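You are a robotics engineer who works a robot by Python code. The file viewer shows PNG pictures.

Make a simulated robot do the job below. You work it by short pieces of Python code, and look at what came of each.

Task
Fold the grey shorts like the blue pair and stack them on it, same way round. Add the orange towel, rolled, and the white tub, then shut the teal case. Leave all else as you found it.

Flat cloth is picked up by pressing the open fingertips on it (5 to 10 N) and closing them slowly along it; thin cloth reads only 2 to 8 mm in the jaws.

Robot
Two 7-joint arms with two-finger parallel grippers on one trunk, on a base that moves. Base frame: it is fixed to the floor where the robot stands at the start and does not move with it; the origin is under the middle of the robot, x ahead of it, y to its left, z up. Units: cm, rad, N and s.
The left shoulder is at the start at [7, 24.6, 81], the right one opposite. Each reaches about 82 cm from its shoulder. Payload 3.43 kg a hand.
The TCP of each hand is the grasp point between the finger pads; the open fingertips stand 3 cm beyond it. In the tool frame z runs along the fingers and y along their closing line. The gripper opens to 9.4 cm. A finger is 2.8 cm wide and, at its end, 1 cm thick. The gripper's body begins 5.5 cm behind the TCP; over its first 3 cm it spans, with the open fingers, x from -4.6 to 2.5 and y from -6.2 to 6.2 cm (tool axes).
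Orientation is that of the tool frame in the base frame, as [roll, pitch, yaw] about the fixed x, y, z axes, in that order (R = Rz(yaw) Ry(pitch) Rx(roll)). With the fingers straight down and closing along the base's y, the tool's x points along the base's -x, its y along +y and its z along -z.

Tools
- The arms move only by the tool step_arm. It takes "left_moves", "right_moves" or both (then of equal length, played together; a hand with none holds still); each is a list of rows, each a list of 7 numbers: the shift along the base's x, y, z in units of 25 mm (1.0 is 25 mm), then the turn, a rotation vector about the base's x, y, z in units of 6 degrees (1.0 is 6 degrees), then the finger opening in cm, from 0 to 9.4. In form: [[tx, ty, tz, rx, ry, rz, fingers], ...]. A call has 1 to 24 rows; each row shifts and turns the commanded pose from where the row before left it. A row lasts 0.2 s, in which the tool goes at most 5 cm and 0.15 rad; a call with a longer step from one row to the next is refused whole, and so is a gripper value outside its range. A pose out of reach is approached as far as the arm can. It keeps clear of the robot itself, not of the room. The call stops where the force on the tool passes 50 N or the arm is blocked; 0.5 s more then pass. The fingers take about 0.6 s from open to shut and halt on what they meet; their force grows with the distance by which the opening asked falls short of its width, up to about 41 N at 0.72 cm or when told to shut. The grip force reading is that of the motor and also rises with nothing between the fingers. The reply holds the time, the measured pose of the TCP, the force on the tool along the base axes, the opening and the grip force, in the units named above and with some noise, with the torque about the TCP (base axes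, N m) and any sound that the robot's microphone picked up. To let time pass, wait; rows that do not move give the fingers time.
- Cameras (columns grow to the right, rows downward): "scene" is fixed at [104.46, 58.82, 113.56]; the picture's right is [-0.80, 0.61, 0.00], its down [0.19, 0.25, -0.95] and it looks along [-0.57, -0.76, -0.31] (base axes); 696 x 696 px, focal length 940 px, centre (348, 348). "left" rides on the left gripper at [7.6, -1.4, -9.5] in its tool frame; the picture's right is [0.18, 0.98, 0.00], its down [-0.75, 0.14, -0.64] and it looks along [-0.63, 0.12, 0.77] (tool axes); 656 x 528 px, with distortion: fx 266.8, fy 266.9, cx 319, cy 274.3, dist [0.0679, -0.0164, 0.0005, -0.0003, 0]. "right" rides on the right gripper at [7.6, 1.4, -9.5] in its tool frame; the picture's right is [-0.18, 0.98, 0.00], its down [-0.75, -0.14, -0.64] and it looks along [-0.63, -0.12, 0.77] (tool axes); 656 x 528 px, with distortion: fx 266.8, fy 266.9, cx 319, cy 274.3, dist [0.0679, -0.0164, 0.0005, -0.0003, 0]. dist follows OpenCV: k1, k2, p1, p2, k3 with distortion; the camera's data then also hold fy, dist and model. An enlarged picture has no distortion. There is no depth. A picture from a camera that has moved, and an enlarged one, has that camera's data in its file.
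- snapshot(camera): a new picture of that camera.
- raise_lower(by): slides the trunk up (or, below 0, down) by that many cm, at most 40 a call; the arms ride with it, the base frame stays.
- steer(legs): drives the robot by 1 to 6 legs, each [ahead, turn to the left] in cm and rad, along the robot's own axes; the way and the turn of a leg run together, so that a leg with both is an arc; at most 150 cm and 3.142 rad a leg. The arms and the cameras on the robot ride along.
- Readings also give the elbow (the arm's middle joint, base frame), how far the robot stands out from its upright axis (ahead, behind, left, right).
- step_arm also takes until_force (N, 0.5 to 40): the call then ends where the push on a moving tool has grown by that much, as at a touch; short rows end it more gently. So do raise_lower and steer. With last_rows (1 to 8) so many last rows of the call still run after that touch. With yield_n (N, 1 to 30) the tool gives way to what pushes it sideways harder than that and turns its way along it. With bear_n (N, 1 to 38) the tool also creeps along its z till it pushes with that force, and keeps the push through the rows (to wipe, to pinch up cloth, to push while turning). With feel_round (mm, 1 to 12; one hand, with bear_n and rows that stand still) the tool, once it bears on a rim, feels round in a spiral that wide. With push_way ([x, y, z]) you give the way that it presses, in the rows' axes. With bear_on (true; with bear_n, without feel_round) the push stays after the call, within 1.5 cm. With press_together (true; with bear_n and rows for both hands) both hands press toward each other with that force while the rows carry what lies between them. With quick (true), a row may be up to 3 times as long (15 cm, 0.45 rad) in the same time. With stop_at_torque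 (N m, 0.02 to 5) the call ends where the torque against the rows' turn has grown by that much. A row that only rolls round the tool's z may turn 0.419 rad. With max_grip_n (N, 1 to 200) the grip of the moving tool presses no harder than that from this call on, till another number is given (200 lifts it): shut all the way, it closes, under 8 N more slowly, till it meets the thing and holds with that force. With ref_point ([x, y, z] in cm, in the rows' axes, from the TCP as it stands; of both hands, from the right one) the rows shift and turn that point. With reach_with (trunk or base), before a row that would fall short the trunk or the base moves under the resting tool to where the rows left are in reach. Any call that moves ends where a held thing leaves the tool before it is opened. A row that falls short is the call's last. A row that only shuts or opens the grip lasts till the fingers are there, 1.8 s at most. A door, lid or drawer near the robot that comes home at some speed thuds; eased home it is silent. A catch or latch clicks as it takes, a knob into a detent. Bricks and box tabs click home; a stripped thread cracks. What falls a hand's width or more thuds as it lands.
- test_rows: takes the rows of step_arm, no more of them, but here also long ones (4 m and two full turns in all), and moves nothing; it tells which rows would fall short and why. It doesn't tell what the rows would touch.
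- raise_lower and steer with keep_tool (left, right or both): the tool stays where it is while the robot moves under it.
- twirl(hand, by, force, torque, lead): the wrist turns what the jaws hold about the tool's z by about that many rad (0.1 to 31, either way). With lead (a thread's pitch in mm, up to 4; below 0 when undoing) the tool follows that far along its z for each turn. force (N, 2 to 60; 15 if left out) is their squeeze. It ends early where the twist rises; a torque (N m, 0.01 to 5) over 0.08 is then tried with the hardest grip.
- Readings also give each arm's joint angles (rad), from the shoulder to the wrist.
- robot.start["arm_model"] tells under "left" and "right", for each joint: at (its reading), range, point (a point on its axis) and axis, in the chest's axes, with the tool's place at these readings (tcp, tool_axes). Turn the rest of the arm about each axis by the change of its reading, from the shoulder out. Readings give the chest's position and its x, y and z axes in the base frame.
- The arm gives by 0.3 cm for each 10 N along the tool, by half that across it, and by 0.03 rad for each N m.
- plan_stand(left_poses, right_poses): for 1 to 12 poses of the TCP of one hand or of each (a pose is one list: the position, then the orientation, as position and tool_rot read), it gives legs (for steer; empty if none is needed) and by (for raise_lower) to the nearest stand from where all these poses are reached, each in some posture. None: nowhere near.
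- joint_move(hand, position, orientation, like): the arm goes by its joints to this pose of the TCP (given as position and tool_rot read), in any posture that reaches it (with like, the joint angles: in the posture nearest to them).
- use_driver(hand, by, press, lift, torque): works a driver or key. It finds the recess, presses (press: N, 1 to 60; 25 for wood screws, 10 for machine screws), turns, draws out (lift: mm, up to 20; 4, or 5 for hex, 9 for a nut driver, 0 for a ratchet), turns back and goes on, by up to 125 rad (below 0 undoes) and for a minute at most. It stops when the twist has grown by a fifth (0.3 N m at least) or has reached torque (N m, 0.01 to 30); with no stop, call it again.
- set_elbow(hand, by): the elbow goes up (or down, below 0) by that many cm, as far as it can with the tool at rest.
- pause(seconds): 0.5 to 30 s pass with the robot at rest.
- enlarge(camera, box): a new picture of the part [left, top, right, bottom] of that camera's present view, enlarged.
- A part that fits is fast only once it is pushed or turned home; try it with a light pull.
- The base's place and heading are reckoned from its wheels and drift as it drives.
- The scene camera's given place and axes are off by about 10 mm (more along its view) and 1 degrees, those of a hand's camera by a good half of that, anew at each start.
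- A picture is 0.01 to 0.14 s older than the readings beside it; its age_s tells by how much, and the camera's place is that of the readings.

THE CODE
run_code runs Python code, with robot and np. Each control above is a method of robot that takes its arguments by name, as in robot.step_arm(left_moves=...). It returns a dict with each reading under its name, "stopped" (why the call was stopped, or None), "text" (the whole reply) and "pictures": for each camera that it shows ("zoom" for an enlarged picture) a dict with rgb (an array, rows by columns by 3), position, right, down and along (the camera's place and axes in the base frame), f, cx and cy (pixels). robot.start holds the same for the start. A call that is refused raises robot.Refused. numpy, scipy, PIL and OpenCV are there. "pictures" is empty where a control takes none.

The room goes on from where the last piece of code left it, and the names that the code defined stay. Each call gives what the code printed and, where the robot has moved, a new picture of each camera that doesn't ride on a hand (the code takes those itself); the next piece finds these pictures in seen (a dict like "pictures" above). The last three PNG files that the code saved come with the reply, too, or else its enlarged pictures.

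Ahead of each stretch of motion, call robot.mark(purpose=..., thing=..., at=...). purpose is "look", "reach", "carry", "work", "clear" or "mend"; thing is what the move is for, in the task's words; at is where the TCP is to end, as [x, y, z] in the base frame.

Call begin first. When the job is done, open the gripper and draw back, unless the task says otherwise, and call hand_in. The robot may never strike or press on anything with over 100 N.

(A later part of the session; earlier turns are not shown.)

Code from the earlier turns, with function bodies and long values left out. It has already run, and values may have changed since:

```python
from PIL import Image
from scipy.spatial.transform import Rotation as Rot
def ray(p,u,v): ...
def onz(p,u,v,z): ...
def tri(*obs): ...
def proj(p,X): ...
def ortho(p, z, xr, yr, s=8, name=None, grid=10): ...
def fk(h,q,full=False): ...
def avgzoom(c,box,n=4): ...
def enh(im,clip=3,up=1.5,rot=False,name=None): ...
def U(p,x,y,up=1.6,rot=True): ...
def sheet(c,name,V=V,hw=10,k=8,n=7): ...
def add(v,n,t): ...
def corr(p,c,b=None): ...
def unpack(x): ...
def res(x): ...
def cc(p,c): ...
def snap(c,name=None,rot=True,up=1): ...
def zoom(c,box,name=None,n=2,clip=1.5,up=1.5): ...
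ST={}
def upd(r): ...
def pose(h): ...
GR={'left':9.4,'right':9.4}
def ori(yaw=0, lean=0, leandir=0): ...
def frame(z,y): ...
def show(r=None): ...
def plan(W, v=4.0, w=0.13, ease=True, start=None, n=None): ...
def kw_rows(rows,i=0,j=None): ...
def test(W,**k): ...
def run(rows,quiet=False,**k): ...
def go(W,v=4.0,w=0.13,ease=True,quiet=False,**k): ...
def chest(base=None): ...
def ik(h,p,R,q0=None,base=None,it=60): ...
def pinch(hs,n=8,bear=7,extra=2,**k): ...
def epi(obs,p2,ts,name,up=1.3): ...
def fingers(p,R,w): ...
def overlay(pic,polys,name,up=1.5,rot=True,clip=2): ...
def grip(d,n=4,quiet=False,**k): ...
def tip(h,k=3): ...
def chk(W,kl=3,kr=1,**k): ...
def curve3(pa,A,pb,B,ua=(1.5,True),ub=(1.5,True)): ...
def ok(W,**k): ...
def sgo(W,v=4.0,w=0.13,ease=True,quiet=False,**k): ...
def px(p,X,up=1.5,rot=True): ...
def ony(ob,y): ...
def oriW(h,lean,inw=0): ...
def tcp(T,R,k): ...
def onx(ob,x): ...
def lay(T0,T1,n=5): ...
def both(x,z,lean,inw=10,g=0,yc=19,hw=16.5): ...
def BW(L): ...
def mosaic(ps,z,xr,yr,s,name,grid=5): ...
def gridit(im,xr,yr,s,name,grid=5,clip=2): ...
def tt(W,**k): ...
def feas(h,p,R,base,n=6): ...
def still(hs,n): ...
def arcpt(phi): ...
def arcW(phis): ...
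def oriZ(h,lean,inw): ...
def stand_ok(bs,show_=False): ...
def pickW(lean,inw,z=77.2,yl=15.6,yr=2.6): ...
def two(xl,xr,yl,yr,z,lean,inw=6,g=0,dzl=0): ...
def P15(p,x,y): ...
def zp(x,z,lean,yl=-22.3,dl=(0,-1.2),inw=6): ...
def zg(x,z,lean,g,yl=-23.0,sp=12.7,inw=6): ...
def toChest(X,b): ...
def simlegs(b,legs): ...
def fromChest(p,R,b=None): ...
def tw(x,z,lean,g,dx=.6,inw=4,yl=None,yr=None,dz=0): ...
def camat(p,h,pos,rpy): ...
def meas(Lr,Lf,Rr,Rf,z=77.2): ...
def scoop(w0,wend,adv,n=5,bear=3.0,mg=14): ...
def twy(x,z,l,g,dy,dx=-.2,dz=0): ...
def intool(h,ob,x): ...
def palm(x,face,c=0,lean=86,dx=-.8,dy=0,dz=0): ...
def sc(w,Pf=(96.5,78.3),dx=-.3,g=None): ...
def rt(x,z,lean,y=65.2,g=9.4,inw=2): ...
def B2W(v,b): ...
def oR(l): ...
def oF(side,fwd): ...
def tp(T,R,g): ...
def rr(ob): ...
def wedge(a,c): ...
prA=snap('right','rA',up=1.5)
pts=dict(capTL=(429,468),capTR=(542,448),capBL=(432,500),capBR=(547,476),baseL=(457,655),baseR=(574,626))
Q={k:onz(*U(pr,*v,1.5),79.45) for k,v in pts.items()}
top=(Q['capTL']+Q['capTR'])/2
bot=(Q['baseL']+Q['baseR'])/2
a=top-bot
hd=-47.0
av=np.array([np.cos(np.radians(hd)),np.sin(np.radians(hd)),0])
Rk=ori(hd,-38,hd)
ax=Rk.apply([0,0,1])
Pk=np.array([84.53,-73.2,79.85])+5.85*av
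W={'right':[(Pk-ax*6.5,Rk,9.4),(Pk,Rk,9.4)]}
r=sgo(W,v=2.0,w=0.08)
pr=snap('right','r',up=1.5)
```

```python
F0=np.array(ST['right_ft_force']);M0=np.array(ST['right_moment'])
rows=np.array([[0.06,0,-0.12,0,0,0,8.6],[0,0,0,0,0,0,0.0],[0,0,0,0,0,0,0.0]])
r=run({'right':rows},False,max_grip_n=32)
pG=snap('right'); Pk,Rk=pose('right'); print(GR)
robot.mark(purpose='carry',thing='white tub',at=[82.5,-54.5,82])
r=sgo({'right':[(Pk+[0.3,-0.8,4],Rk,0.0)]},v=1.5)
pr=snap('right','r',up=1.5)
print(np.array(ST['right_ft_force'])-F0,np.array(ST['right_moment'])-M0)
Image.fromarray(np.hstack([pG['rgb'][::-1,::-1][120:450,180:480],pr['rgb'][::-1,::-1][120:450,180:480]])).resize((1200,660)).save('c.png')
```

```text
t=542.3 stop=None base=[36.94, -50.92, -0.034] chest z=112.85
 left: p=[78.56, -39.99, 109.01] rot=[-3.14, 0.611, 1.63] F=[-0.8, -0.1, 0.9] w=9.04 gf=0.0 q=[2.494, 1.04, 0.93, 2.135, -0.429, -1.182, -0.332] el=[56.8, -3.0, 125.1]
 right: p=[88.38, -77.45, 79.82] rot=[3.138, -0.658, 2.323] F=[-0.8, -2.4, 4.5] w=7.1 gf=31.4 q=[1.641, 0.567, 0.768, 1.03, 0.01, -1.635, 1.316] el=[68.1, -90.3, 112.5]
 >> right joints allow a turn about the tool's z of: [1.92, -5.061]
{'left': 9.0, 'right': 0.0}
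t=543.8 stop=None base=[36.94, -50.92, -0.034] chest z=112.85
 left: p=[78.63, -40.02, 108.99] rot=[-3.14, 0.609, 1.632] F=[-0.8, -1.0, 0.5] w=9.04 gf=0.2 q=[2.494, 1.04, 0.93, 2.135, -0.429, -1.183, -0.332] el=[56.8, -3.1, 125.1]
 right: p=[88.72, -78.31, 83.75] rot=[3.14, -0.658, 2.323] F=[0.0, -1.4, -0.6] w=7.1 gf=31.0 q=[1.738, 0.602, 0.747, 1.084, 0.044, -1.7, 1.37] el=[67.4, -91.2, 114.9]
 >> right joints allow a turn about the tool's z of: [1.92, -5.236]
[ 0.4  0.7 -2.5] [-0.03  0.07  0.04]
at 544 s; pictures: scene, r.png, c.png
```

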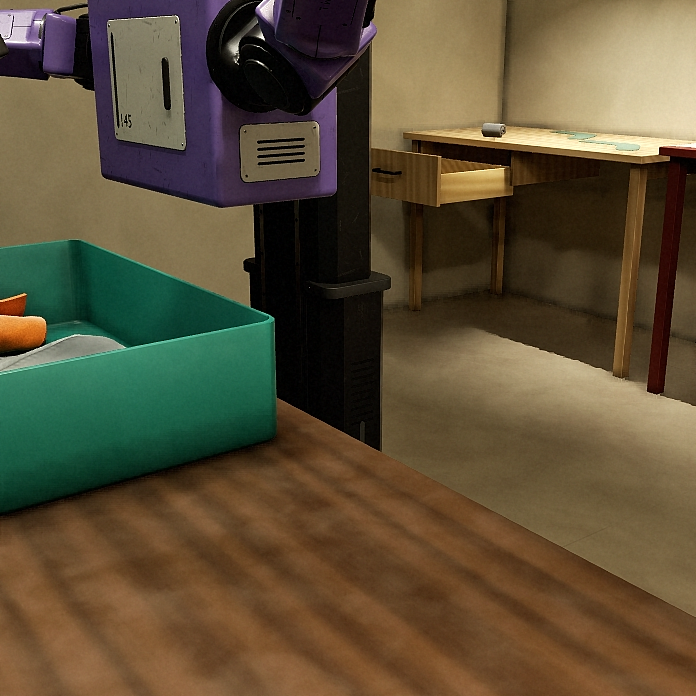

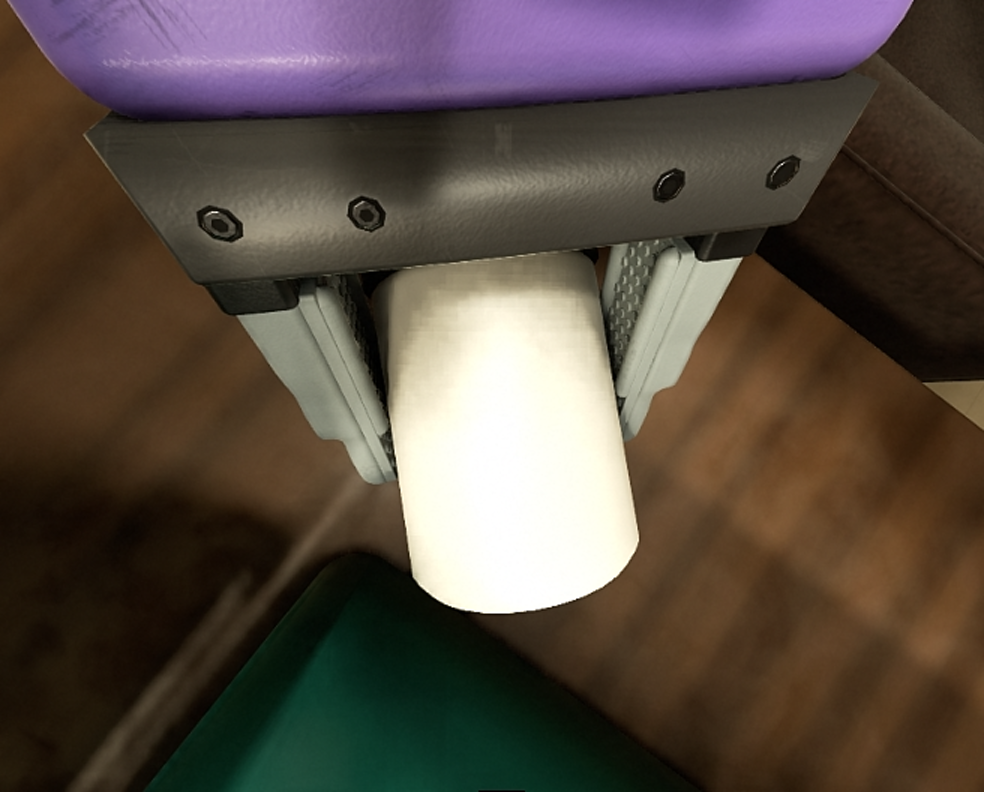

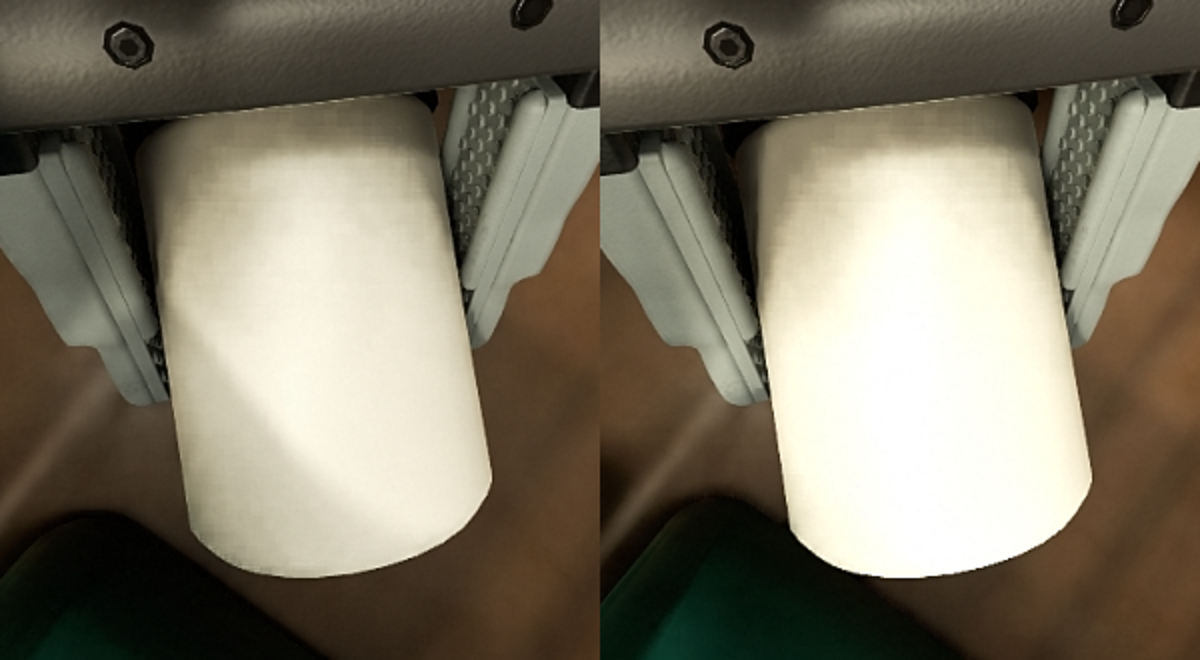

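```python
Ru=ori(-5,51.1,-5)
W={'right':[((88,-80,85.5),ori(-30,0,-30),0.0),((85.5,-80,87.5),ori(-12,32,-12),0.0),((82.5,-78.5,91),Ru,0.0)]}
r=sgo(W,v=2.0,w=0.11)
pr=snap('right','r',up=1.5)
Image.fromarray(np.hstack([pG['rgb'][::-1,::-1][120:450,180:480],pr['rgb'][::-1,::-1][120:450,180:480]])).resize((1200,660)).save('c.png')
pl=snap('left','l',up=1.5)
```

```text
t=547.9 stop=None base=[36.94, -50.92, -0.034] chest z=112.85
 left: p=[78.62, -40.01, 108.99] rot=[-3.14, 0.609, 1.632] F=[-0.3, -0.8, 0.7] w=9.04 gf=0.1 q=[2.494, 1.04, 0.93, 2.135, -0.429, -1.182, -0.332] el=[56.8, -3.0, 125.1]
 right: p=[82.45, -78.43, 91.02] rot=[3.138, 0.887, 3.051] F=[0.2, 2.8, -3.7] w=7.1 gf=30.7 q=[2.452, 1.031, 0.258, 2.463, -2.498, -1.122, 2.241] el=[54.2, -100.5, 123.0]
 >> right joints allow a turn about the tool's z of: [1.047, -6.283]
at 548 s; pictures: scene, r.png, c.png, l.png
```

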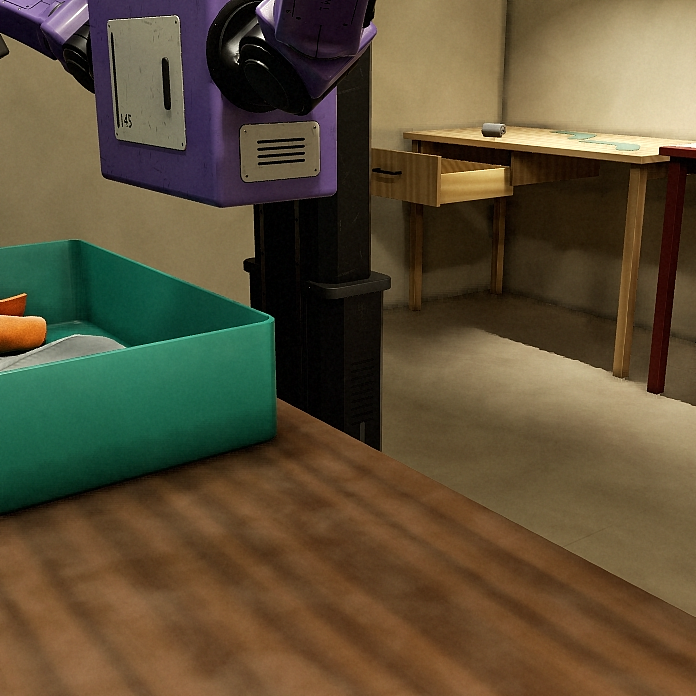

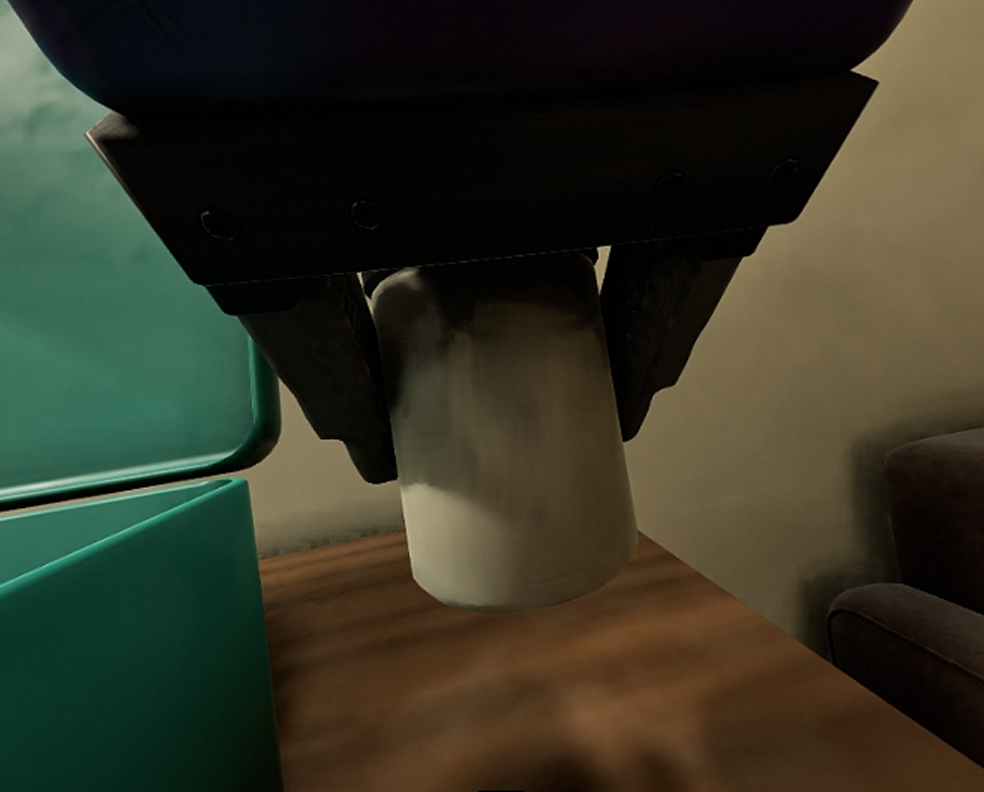

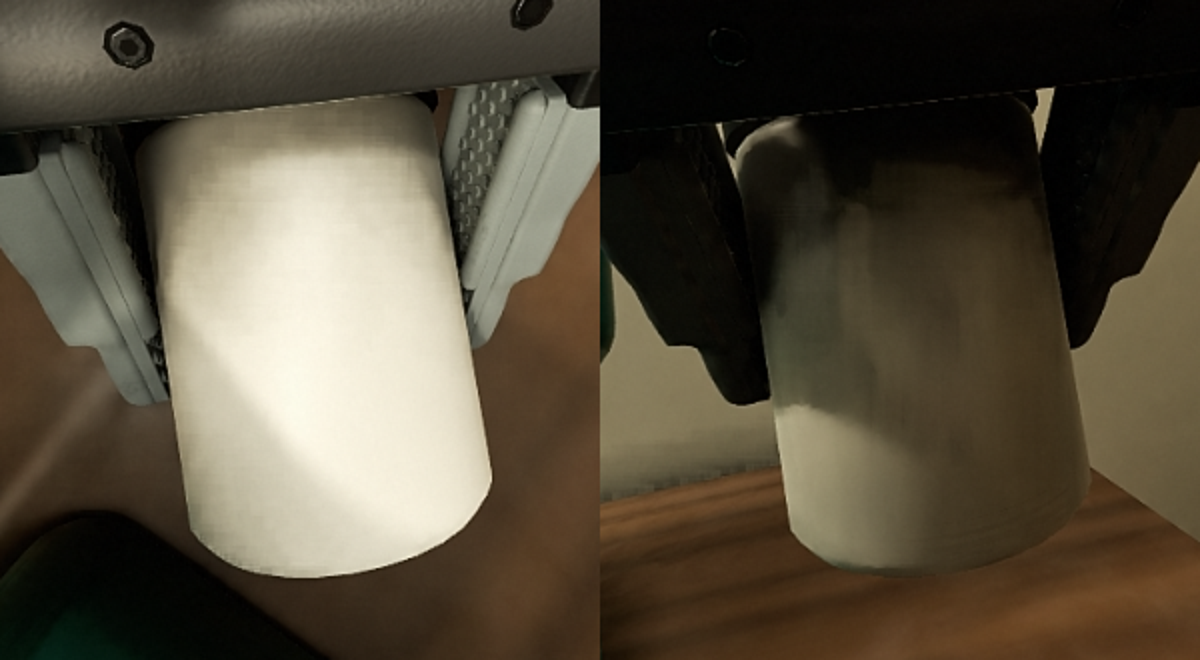

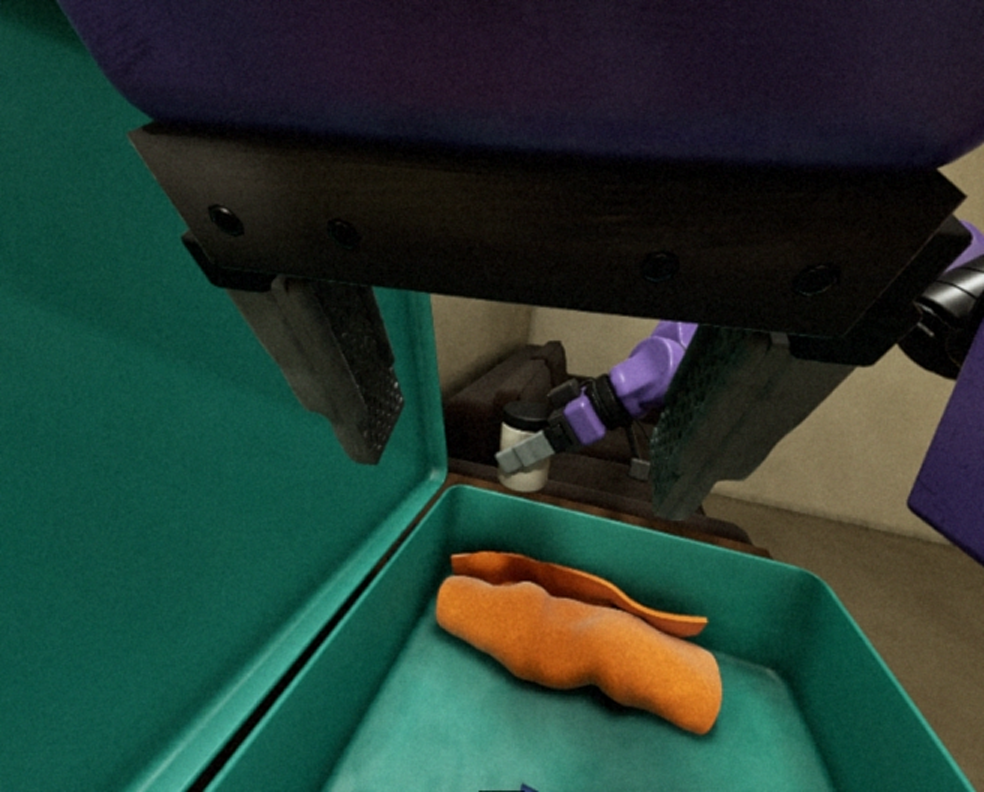

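```python
r=robot.raise_lower(by=7.5); upd(r); show(r)
Pp=np.array([83.2-0.4,-54.6,82.1])
W={'right':[((82.2,-68,98.3),Ru,0.0),((82.4,-57,96.5),Ru,0.0),((Pp[0],Pp[1],88.5),Ru,0.0)]}
print(ok({'right':W['right']+[(Pp,Ru,0.0)]},v=3))
r=sgo(W,v=2.4,w=0.1)
pr=snap('right','r',up=1.5); pl=snap('left','l',up=1.5)
```

```text
t=549.4 stop=None base=[36.94, -50.92, -0.034] chest z=120.29
 left: p=[78.65, -39.98, 116.37] rot=[-3.14, 0.609, 1.632] F=[-0.6, -0.2, 0.5] w=9.04 gf=0.1 q=[2.496, 1.04, 0.927, 2.136, -0.429, -1.18, -0.333] el=[56.8, -3.0, 132.5]
 right: p=[82.52, -78.42, 98.42] rot=[3.14, 0.885, 3.053] F=[0.3, 2.6, -4.5] w=7.1 gf=31.0 q=[2.447, 1.031, 0.264, 2.459, -2.494, -1.124, 2.238] el=[54.2, -100.5, 130.4]
True
t=552.8 stop=None base=[36.94, -50.92, -0.034] chest z=120.37
 left: p=[78.64, -39.98, 116.43] rot=[-3.14, 0.609, 1.632] F=[-0.3, 0.2, 1.0] w=9.04 gf=0.0 q=[2.494, 1.04, 0.927, 2.136, -0.429, -1.18, -0.333] el=[56.8, -3.0, 132.6]
 right: p=[82.77, -54.59, 88.56] rot=[3.14, 0.897, 3.058] F=[-0.7, 2.9, -4.1] w=7.1 gf=30.6 q=[1.765, 0.087, 0.796, 1.997, -2.089, -1.597, 2.854] el=[71.8, -77.0, 123.9]
 >> right joints allow a turn about the tool's z of: [1.047, -2.443]
at 553 s; pictures: scene, r.png, l.png
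```

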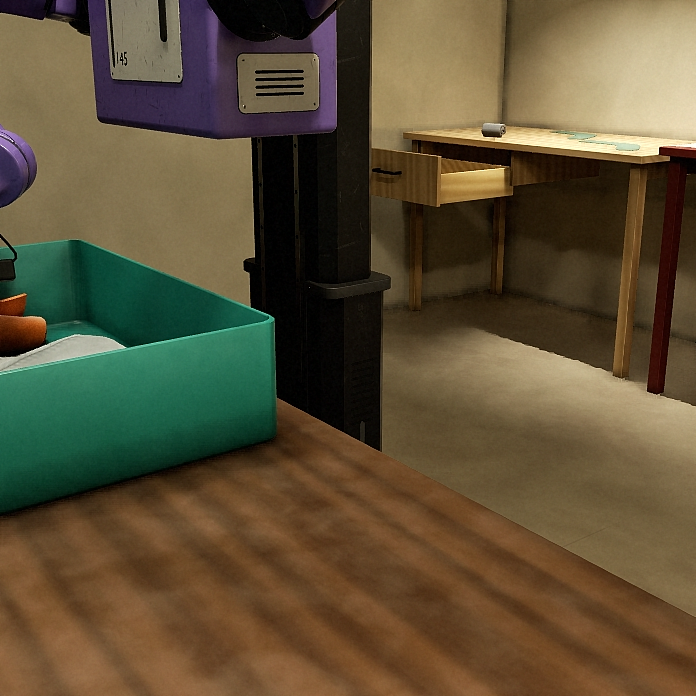

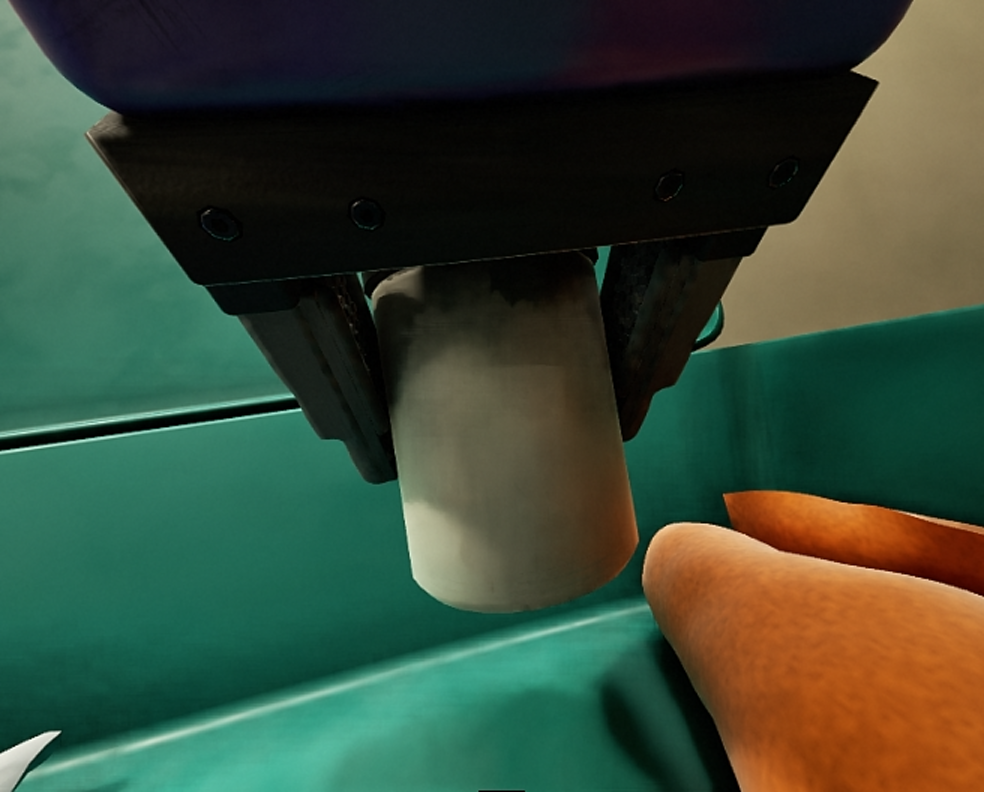

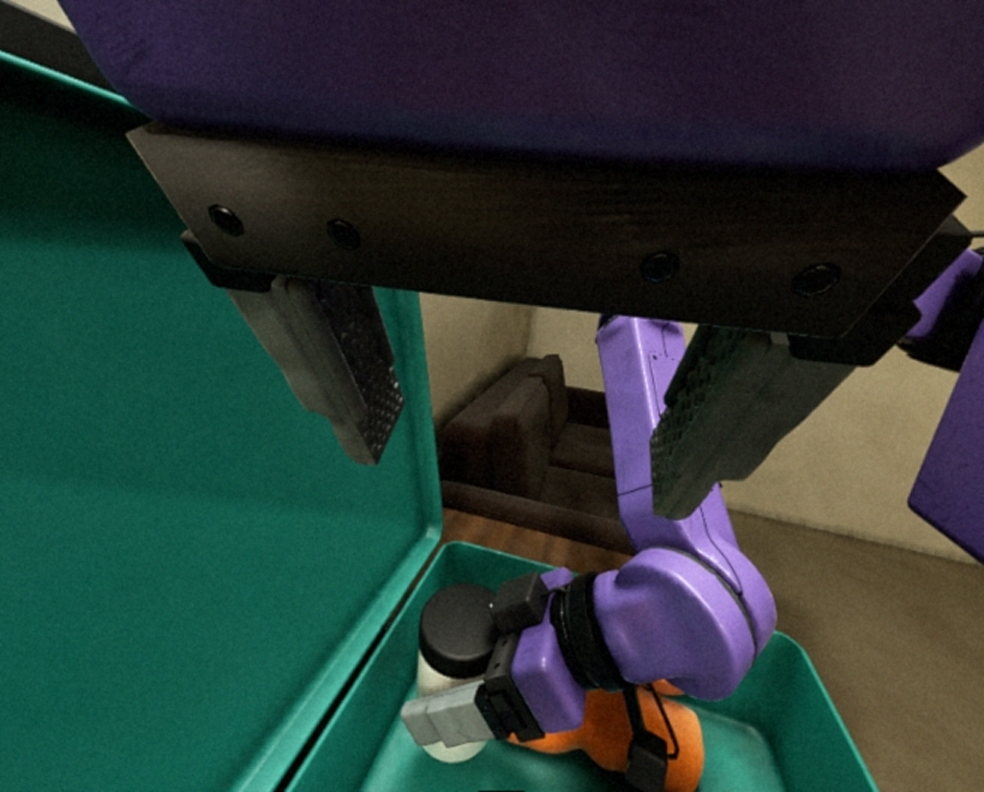

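```python
r=sgo({'right':[((Pp[0],Pp[1],83.1),Ru,0.0)]},v=1.8,quiet=True)
Fh=np.array(ST['right_ft_force'])
r=run({'right':np.array([[0,0,-0.08,0,0,0,0.0]]*8)},False,until_force=3.0)
print(np.array(ST['right_ft_force'])-Fh)
pr=snap('right','r',up=1.5); pl=snap('left','l',up=1.5)
```

```text
t=556.0 stop=stopped in row 7 (right hand): the force on the tool changed by as much as was asked; the commanded pose now lies on the row's line, as far along as the tool got base=[36.94, -50.92, -0.034] chest z=120.42
 left: p=[78.65, -39.97, 116.41] rot=[-3.138, 0.609, 1.632] F=[-0.8, -0.5, 0.4] w=9.04 gf=0.0 q=[2.494, 1.04, 0.927, 2.136, -0.431, -1.178, -0.335] el=[56.8, -3.0, 132.7]
 right: p=[82.85, -54.56, 82.23] rot=[3.14, 0.895, 3.049] F=[0.5, 2.8, -4.2] w=7.1 gf=30.6 q=[1.6, 0.024, 0.723, 1.838, -2.197, -1.571, 2.899] el=[72.0, -75.3, 119.1]
 >> right joints allow a turn about the tool's z of: [0.873, -1.92]
 >> stopped in row 7 (right hand): the force on the tool changed by as much as was asked; the commanded pose now lies on the row's line, as far along as the tool got
[ 1.   0.  -0.2]
at 556 s; pictures: scene, r.png, l.png
```

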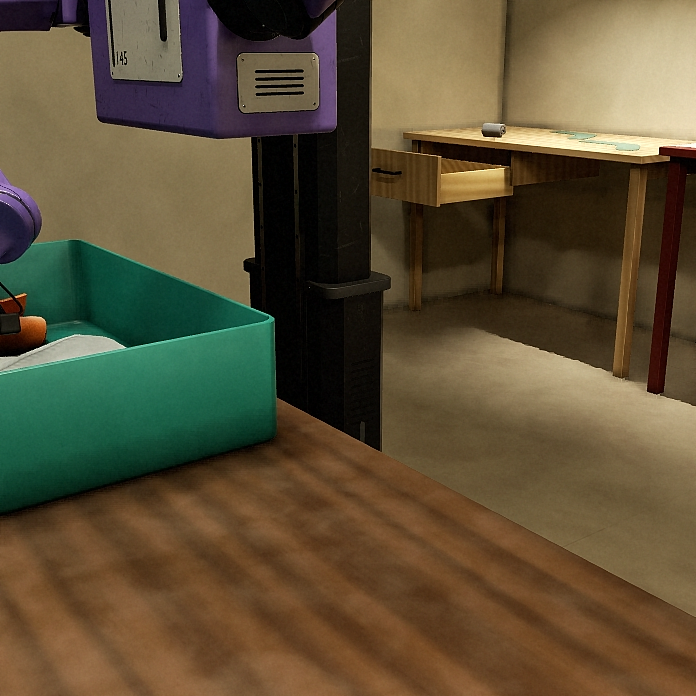

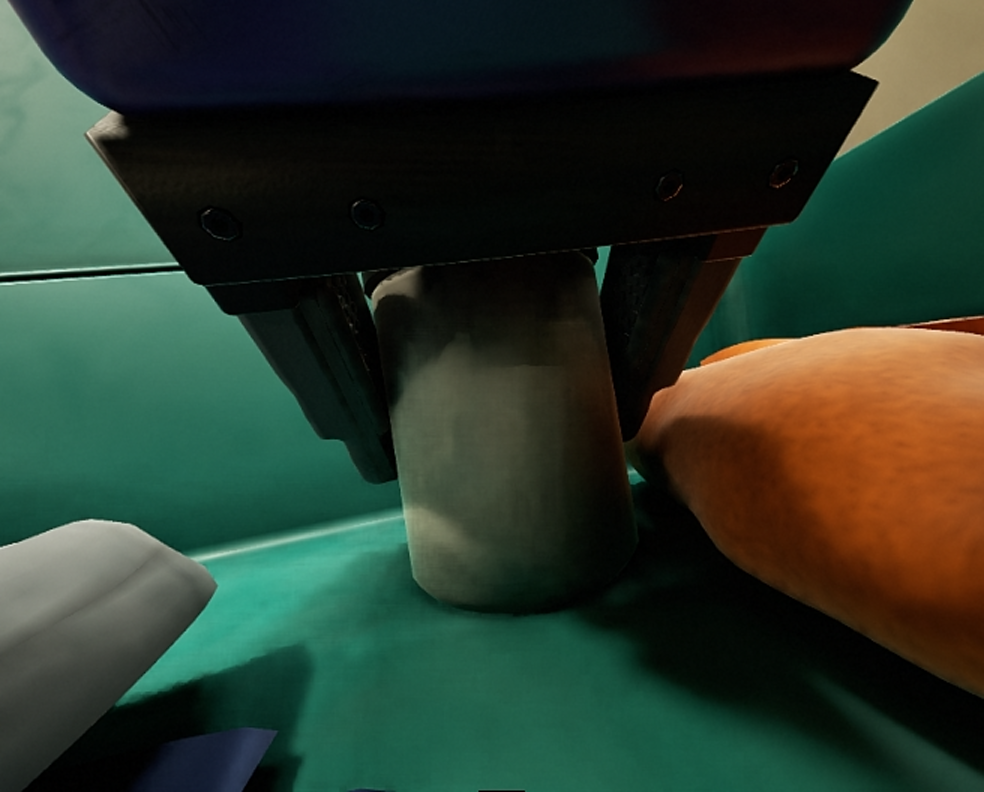

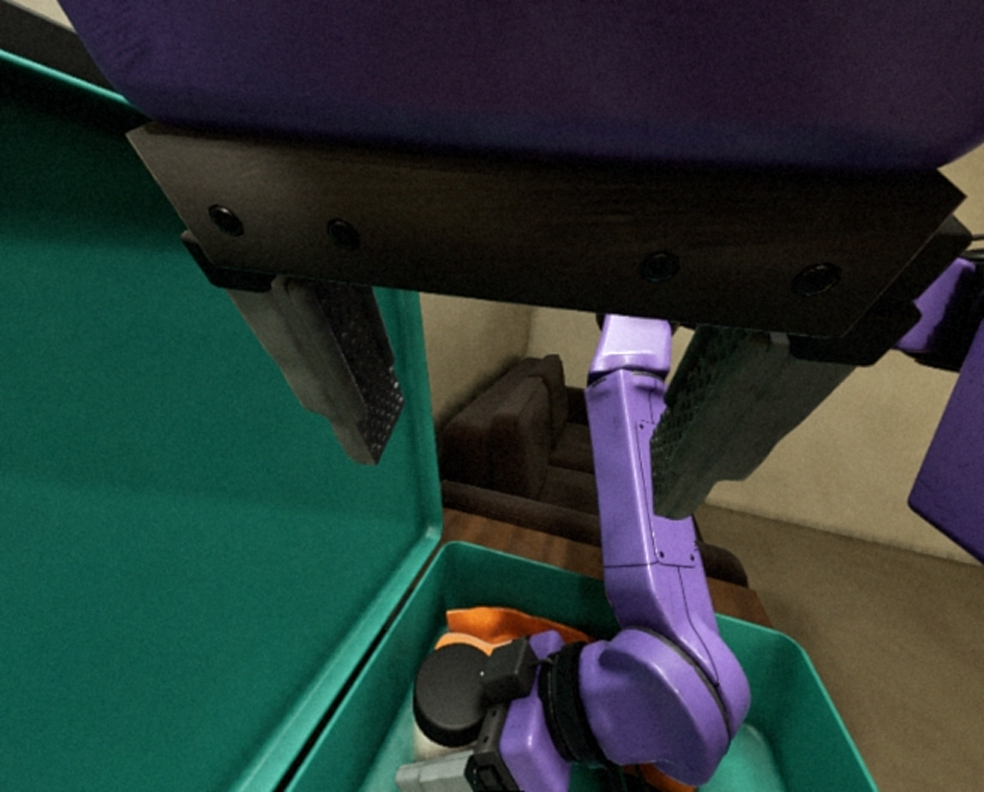

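```python
p,R=pose('right'); ax=R.apply([0,0,1])
robot.mark(purpose='clear',thing='white tub',at=[70,-54,101])
GR['right']=7.1
rows=np.array([[0,0,-0.04,0,0,0,7.3],[0,0,0,0,0,0,8.0],[0,0,0,0,0,0,8.7],[0,0,0,0,0,0,8.7]])
r=run({'right':rows},True,max_grip_n=200)
W={'right':[(p-ax*4+[0,0,1.5],R,8.7),(p-ax*9+[0,0,5],ori(-5,42,-5),8.7),((72,-54,102),ori(0,8,0),8.7)]}
r=sgo(W,v=2.6,w=0.11)
pr=snap('right','r',up=1.5); pl=snap('left','l',up=1.5); zl=zoom('left',[540,420,656,528],'zl')
```

```text
t=560.1 stop=None base=[36.94, -50.92, -0.034] chest z=120.37
 left: p=[78.62, -39.96, 116.44] rot=[-3.14, 0.611, 1.632] F=[-0.8, 0.2, 0.5] w=9.04 gf=0.2 q=[2.494, 1.04, 0.927, 2.136, -0.429, -1.18, -0.333] el=[56.8, -3.0, 132.6]
 right: p=[72.01, -53.97, 102.0] rot=[3.138, 0.134, -3.142] F=[-0.2, -0.4, -0.9] w=8.68 gf=0.2 q=[1.936, 0.45, 1.293, 2.187, -1.045, -1.548, 2.121] el=[68.4, -86.5, 129.4]
 >> right joints allow a turn about the tool's z of: [2.094, -5.76]
at 560 s; pictures: scene, r.png, l.png, zl.png
```

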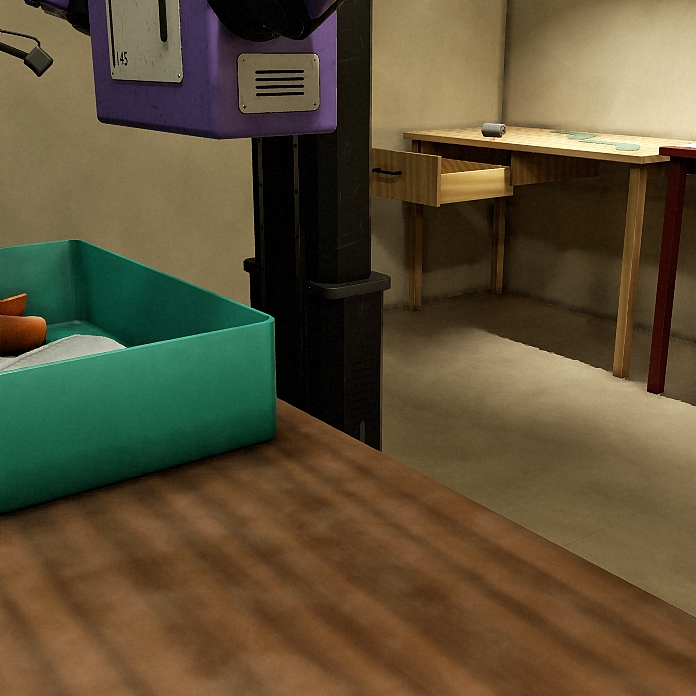

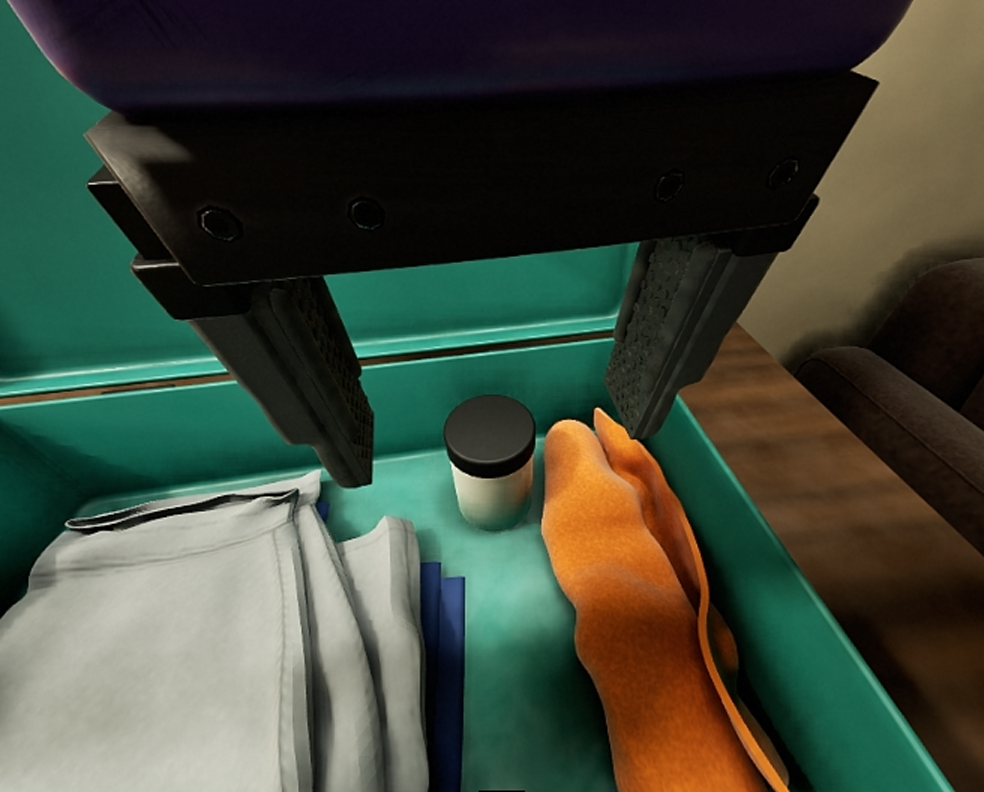

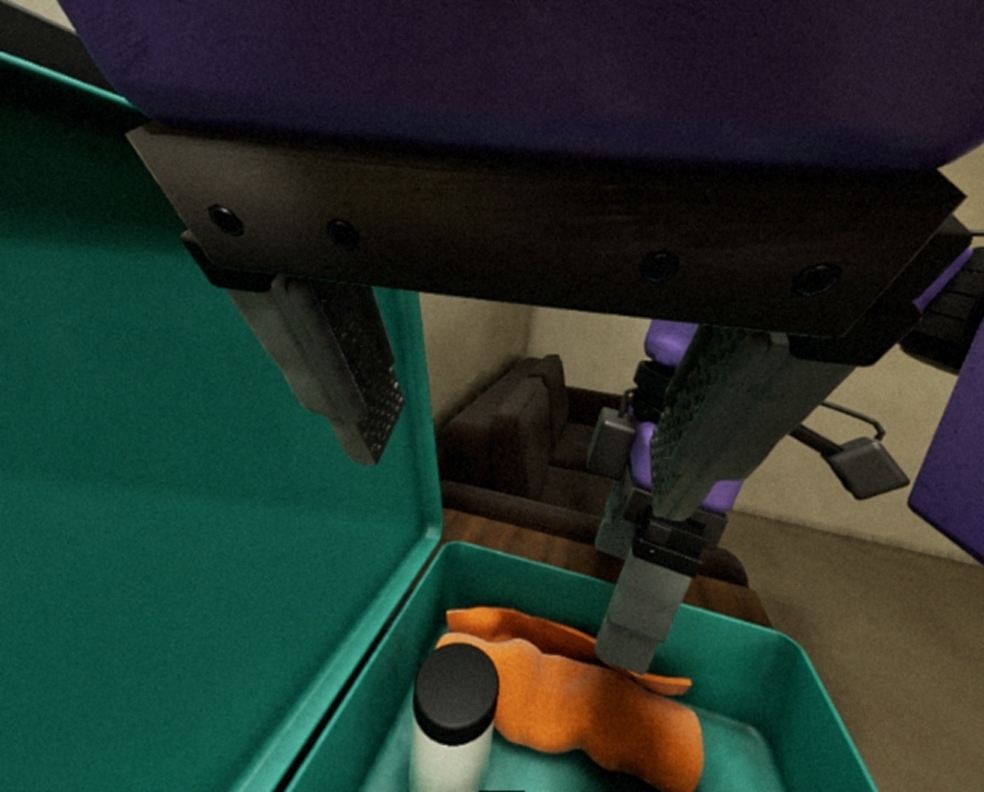

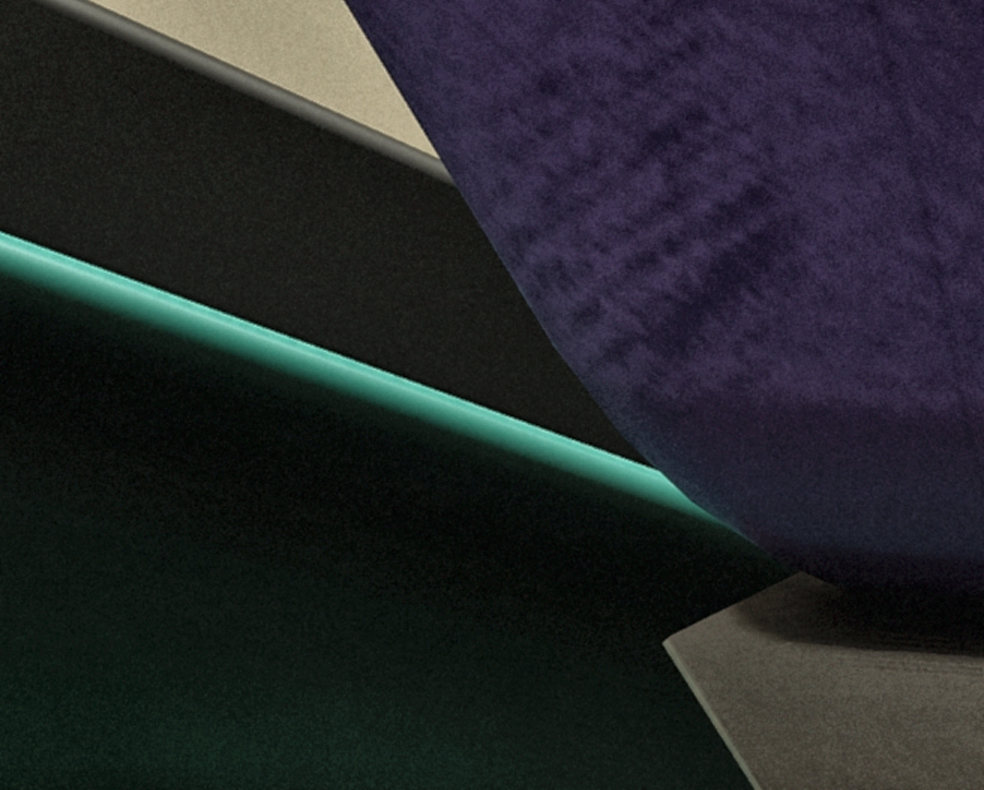

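```python
zl0=zl; pl0=pl
CY=-1.6
def lidR(th,al):
    t=np.radians(th);a=np.radians(al)
    u=np.array([-np.cos(t),0,np.sin(t)]);ey=np.array([0,1.,0])
    d=-u*np.sin(a)-ey*np.cos(a); x=-u*np.cos(a)+ey*np.sin(a); y=np.cross(d,x)
    return Rot.from_euler('z',CY,degrees=True)*Rot.from_matrix(np.c_[x,y,d])
def lidP(th,rad,nrm,y,H=(90.3,88.2),y0=-44):
    t=np.radians(th);u=np.array([-np.cos(t),0,np.sin(t)]);n=np.array([np.sin(t),0,np.cos(t)])
    return np.array([H[0],y0,H[1]])+Rot.from_euler('z',CY,degrees=True).apply(u*rad+n*nrm+[0,y-y0,0])
for B,ths in [((36.94,-50.92,-0.034,120.4),(102,90,75,65,58)),((8,-50,-0.034,120.4),(75,65,50,35,20,10,0))]:
    for th in ths:
        q,e,el=feas('left',lidP(th,40,1,-41),lidR(th,55),B);print(B[0],th,round(e,2),np.round(el),np.round(q,2))
W={'left':[((81,-35,123),ori(-88,35,-88),8.0),((86,-29,130),lidR(95,55),7.0)],
   'right':[((72,-70,103),ori(18,12,18),8.7),((74,-86,101),ori(45,25,45),8.7)]}
print(ok(W,v=3.2))
```

```text
36.94 102 0.02 [ 72. -26. 132.] [ 2.01  0.13  1.13  0.34  0.48 -2.36 -0.24]
36.94 90 0.02 [ 64. -12. 137.] [ 2.35  0.63  1.08  1.35  0.   -1.63 -0.48]
36.94 75 0.0 [ 56.  -4. 135.] [ 2.6   0.97  1.07  1.99 -0.37 -1.28 -0.41]
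36.94 65 0.0 [ 52.  -1. 132.] [ 2.77  1.19  1.02  2.34 -0.61 -1.16 -0.29]
36.94 58 2.0 [ 50.  -0. 131.] [ 2.94  1.24  0.92  2.48 -0.66 -1.13 -0.27]
8 75 2.12 [ 44. -29. 129.] [ 2.02  0.1   0.82  0.32  0.31 -1.7  -0.95]
8 65 0.01 [ 39. -14. 134.] [ 2.15  0.54  1.16  1.15 -0.38 -1.23 -0.91]
8 50 0.0 [ 32.  -5. 133.] [ 2.31  0.9   1.01  1.89 -0.99 -0.7  -0.75]
8 35 0.01 [ 29.  -1. 128.] [ 2.28  1.13  0.85  2.34 -2.17 -0.51 -0.03]
8 20 0.01 [ 35. -29. 142.] [ 2.49 -0.1   0.07  2.48 -0.98  1.55 -1.78]
8 10 0.0 [ 41. -35. 131.] [ 2.08 -0.31 -0.    2.35 -1.12  2.18 -2.19]
8 0 0.01 [13. -6. 99.] [-0.29  0.81  2.54  2.08 -2.09  0.34 -2.35]
TEST: right hand would fall short: row 7 (row 7: joint 4 at its end (1 is at the shoulder); short by 1.7 cm and 0.052 rad; another posture of the arm reaches the last pose; with reach_with the robot looks for a place from which the rows are in reach)
False
at 560 s; pictures: scene
```

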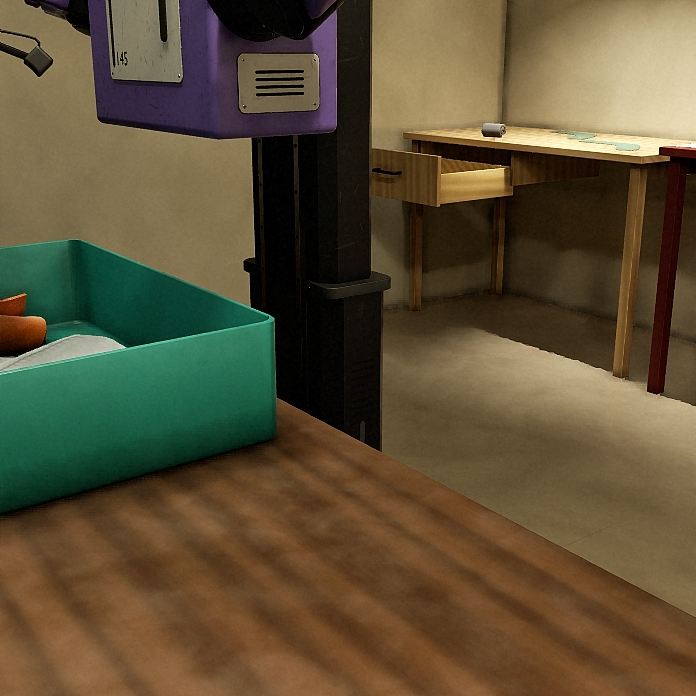

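```python
W={'left':[((81,-35,123),ori(-88,35,-88),8.0),((86,-29,130),lidR(95,55),7.0)],
   'right':[((77,-70,102),ori(18,12,18),8.7),((76,-86,100),ori(45,25,45),8.7)]}
robot.mark(purpose='reach',thing='teal case lid',at=[98,-41,128])
r=sgo(W,v=3.2,w=0.11)
pl=snap('left','l',up=1.5); pr=snap('right','r',up=1.5)
```

```text
t=563.2 stop=None base=[36.94, -50.92, -0.034] chest z=120.45
 left: p=[85.99, -29.04, 130.02] rot=[-3.035, 0.604, 1.602] F=[-0.7, -0.2, 0.4] w=6.93 gf=0.1 q=[2.534, 0.897, 0.953, 1.461, 0.166, -1.946, -0.379] el=[58.0, -5.7, 135.8]
 right: p=[76.05, -86.04, 100.01] rot=[-3.138, 0.44, -2.356] F=[-0.3, 0.2, -0.1] w=8.68 gf=0.1 q=[1.826, 1.773, 1.23, 2.274, -1.161, -1.316, 0.03] el=[39.3, -104.5, 118.7]
 >> left joints allow a turn about the tool's z of: [3.665, -4.014]
 >> right joints allow a turn about the tool's z of: [2.967, -2.967]
at 563 s; pictures: scene, l.png, r.png
```

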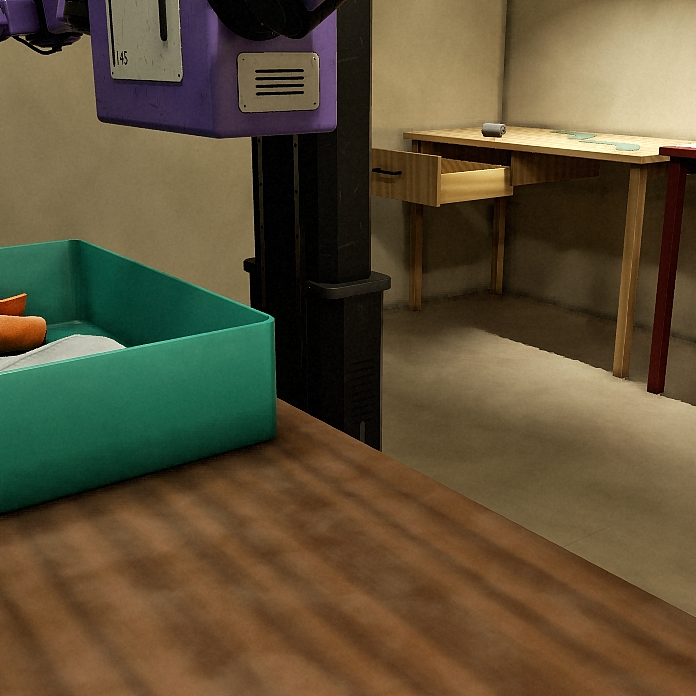

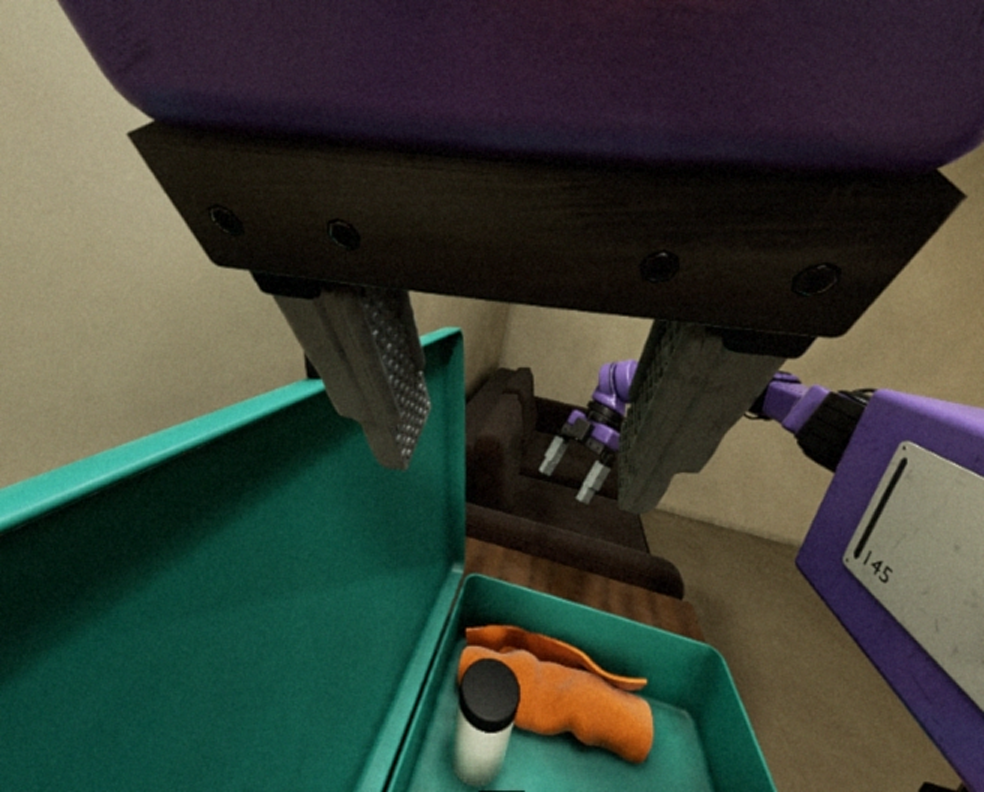

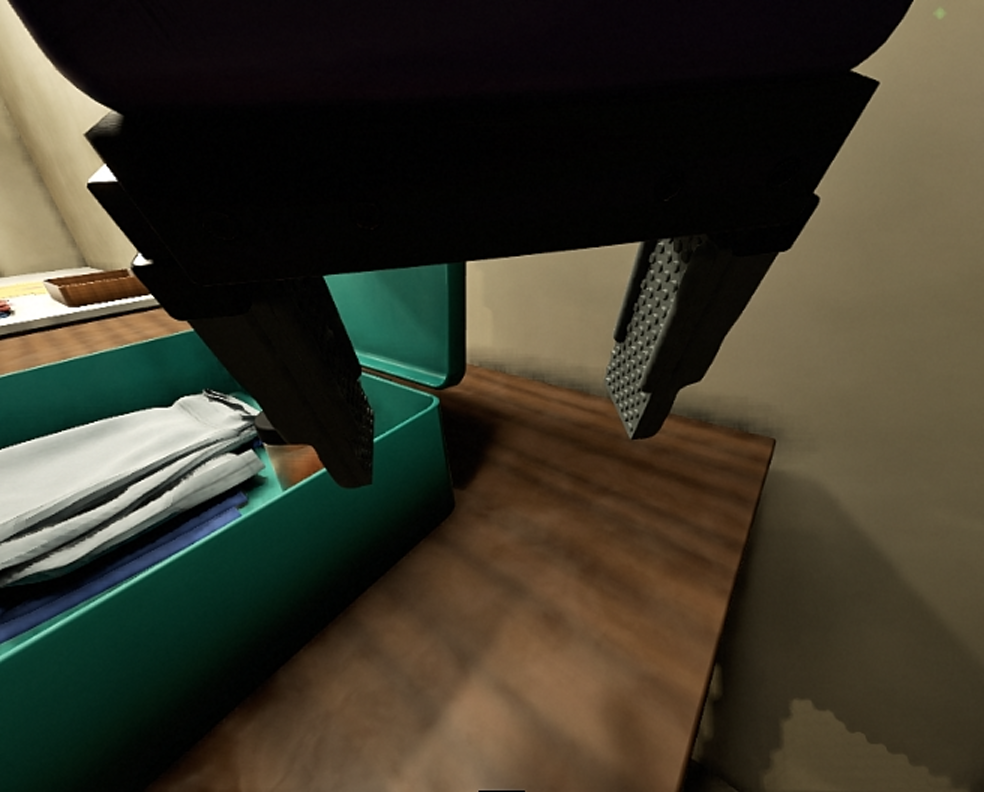

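```python
zl=zoom('left',[400,240,500,320],'zl'); zr=zoom('right',[330,230,430,310],'zr')
def plane(a,c):
    o,d1=ray(*a);_,d2=ray(*c);n=np.cross(d1,d2);n/=np.linalg.norm(n);return n,n@o
def hit(ob,pl_):
    o,d=ray(*ob);n,k=pl_;return o+d*(k-n@o)/(n@d)
P0=plane(U(zl0,0,250,1.5),U(zl0,690,500,1.5))
for v in [(0,526),(160,453),(322,388),(455,337)]:
    print('inner edge',np.round(hit(U(pl,*v,1.5),P0),2))
print('lid bottom corner', tri(U(pl,463,568,1.5),U(pr,442,386,1.5)), 'case corner',tri(U(pl,468,575,1.5),U(pr,437,399,1.5)))
print(pl['position'],pl0['position'])
```

```text
inner edge [ 97.72 -25.65 124.76]
inner edge [ 97.78 -29.83 124.78]
inner edge [ 97.32 -38.96 124.68]
inner edge [ 95.65 -63.49 124.31]
lid bottom corner (array([ 89.99, -68.51,  89.16]), [0.17, 0.17]) case corner (array([ 89.09, -68.51,  88.22]), [0.23, 0.23])
[ 85.39909807 -17.98367461 133.56766133] [ 76.75411257 -29.00006007 119.86142302]
at 563 s; pictures: zl.png, zr.png
```

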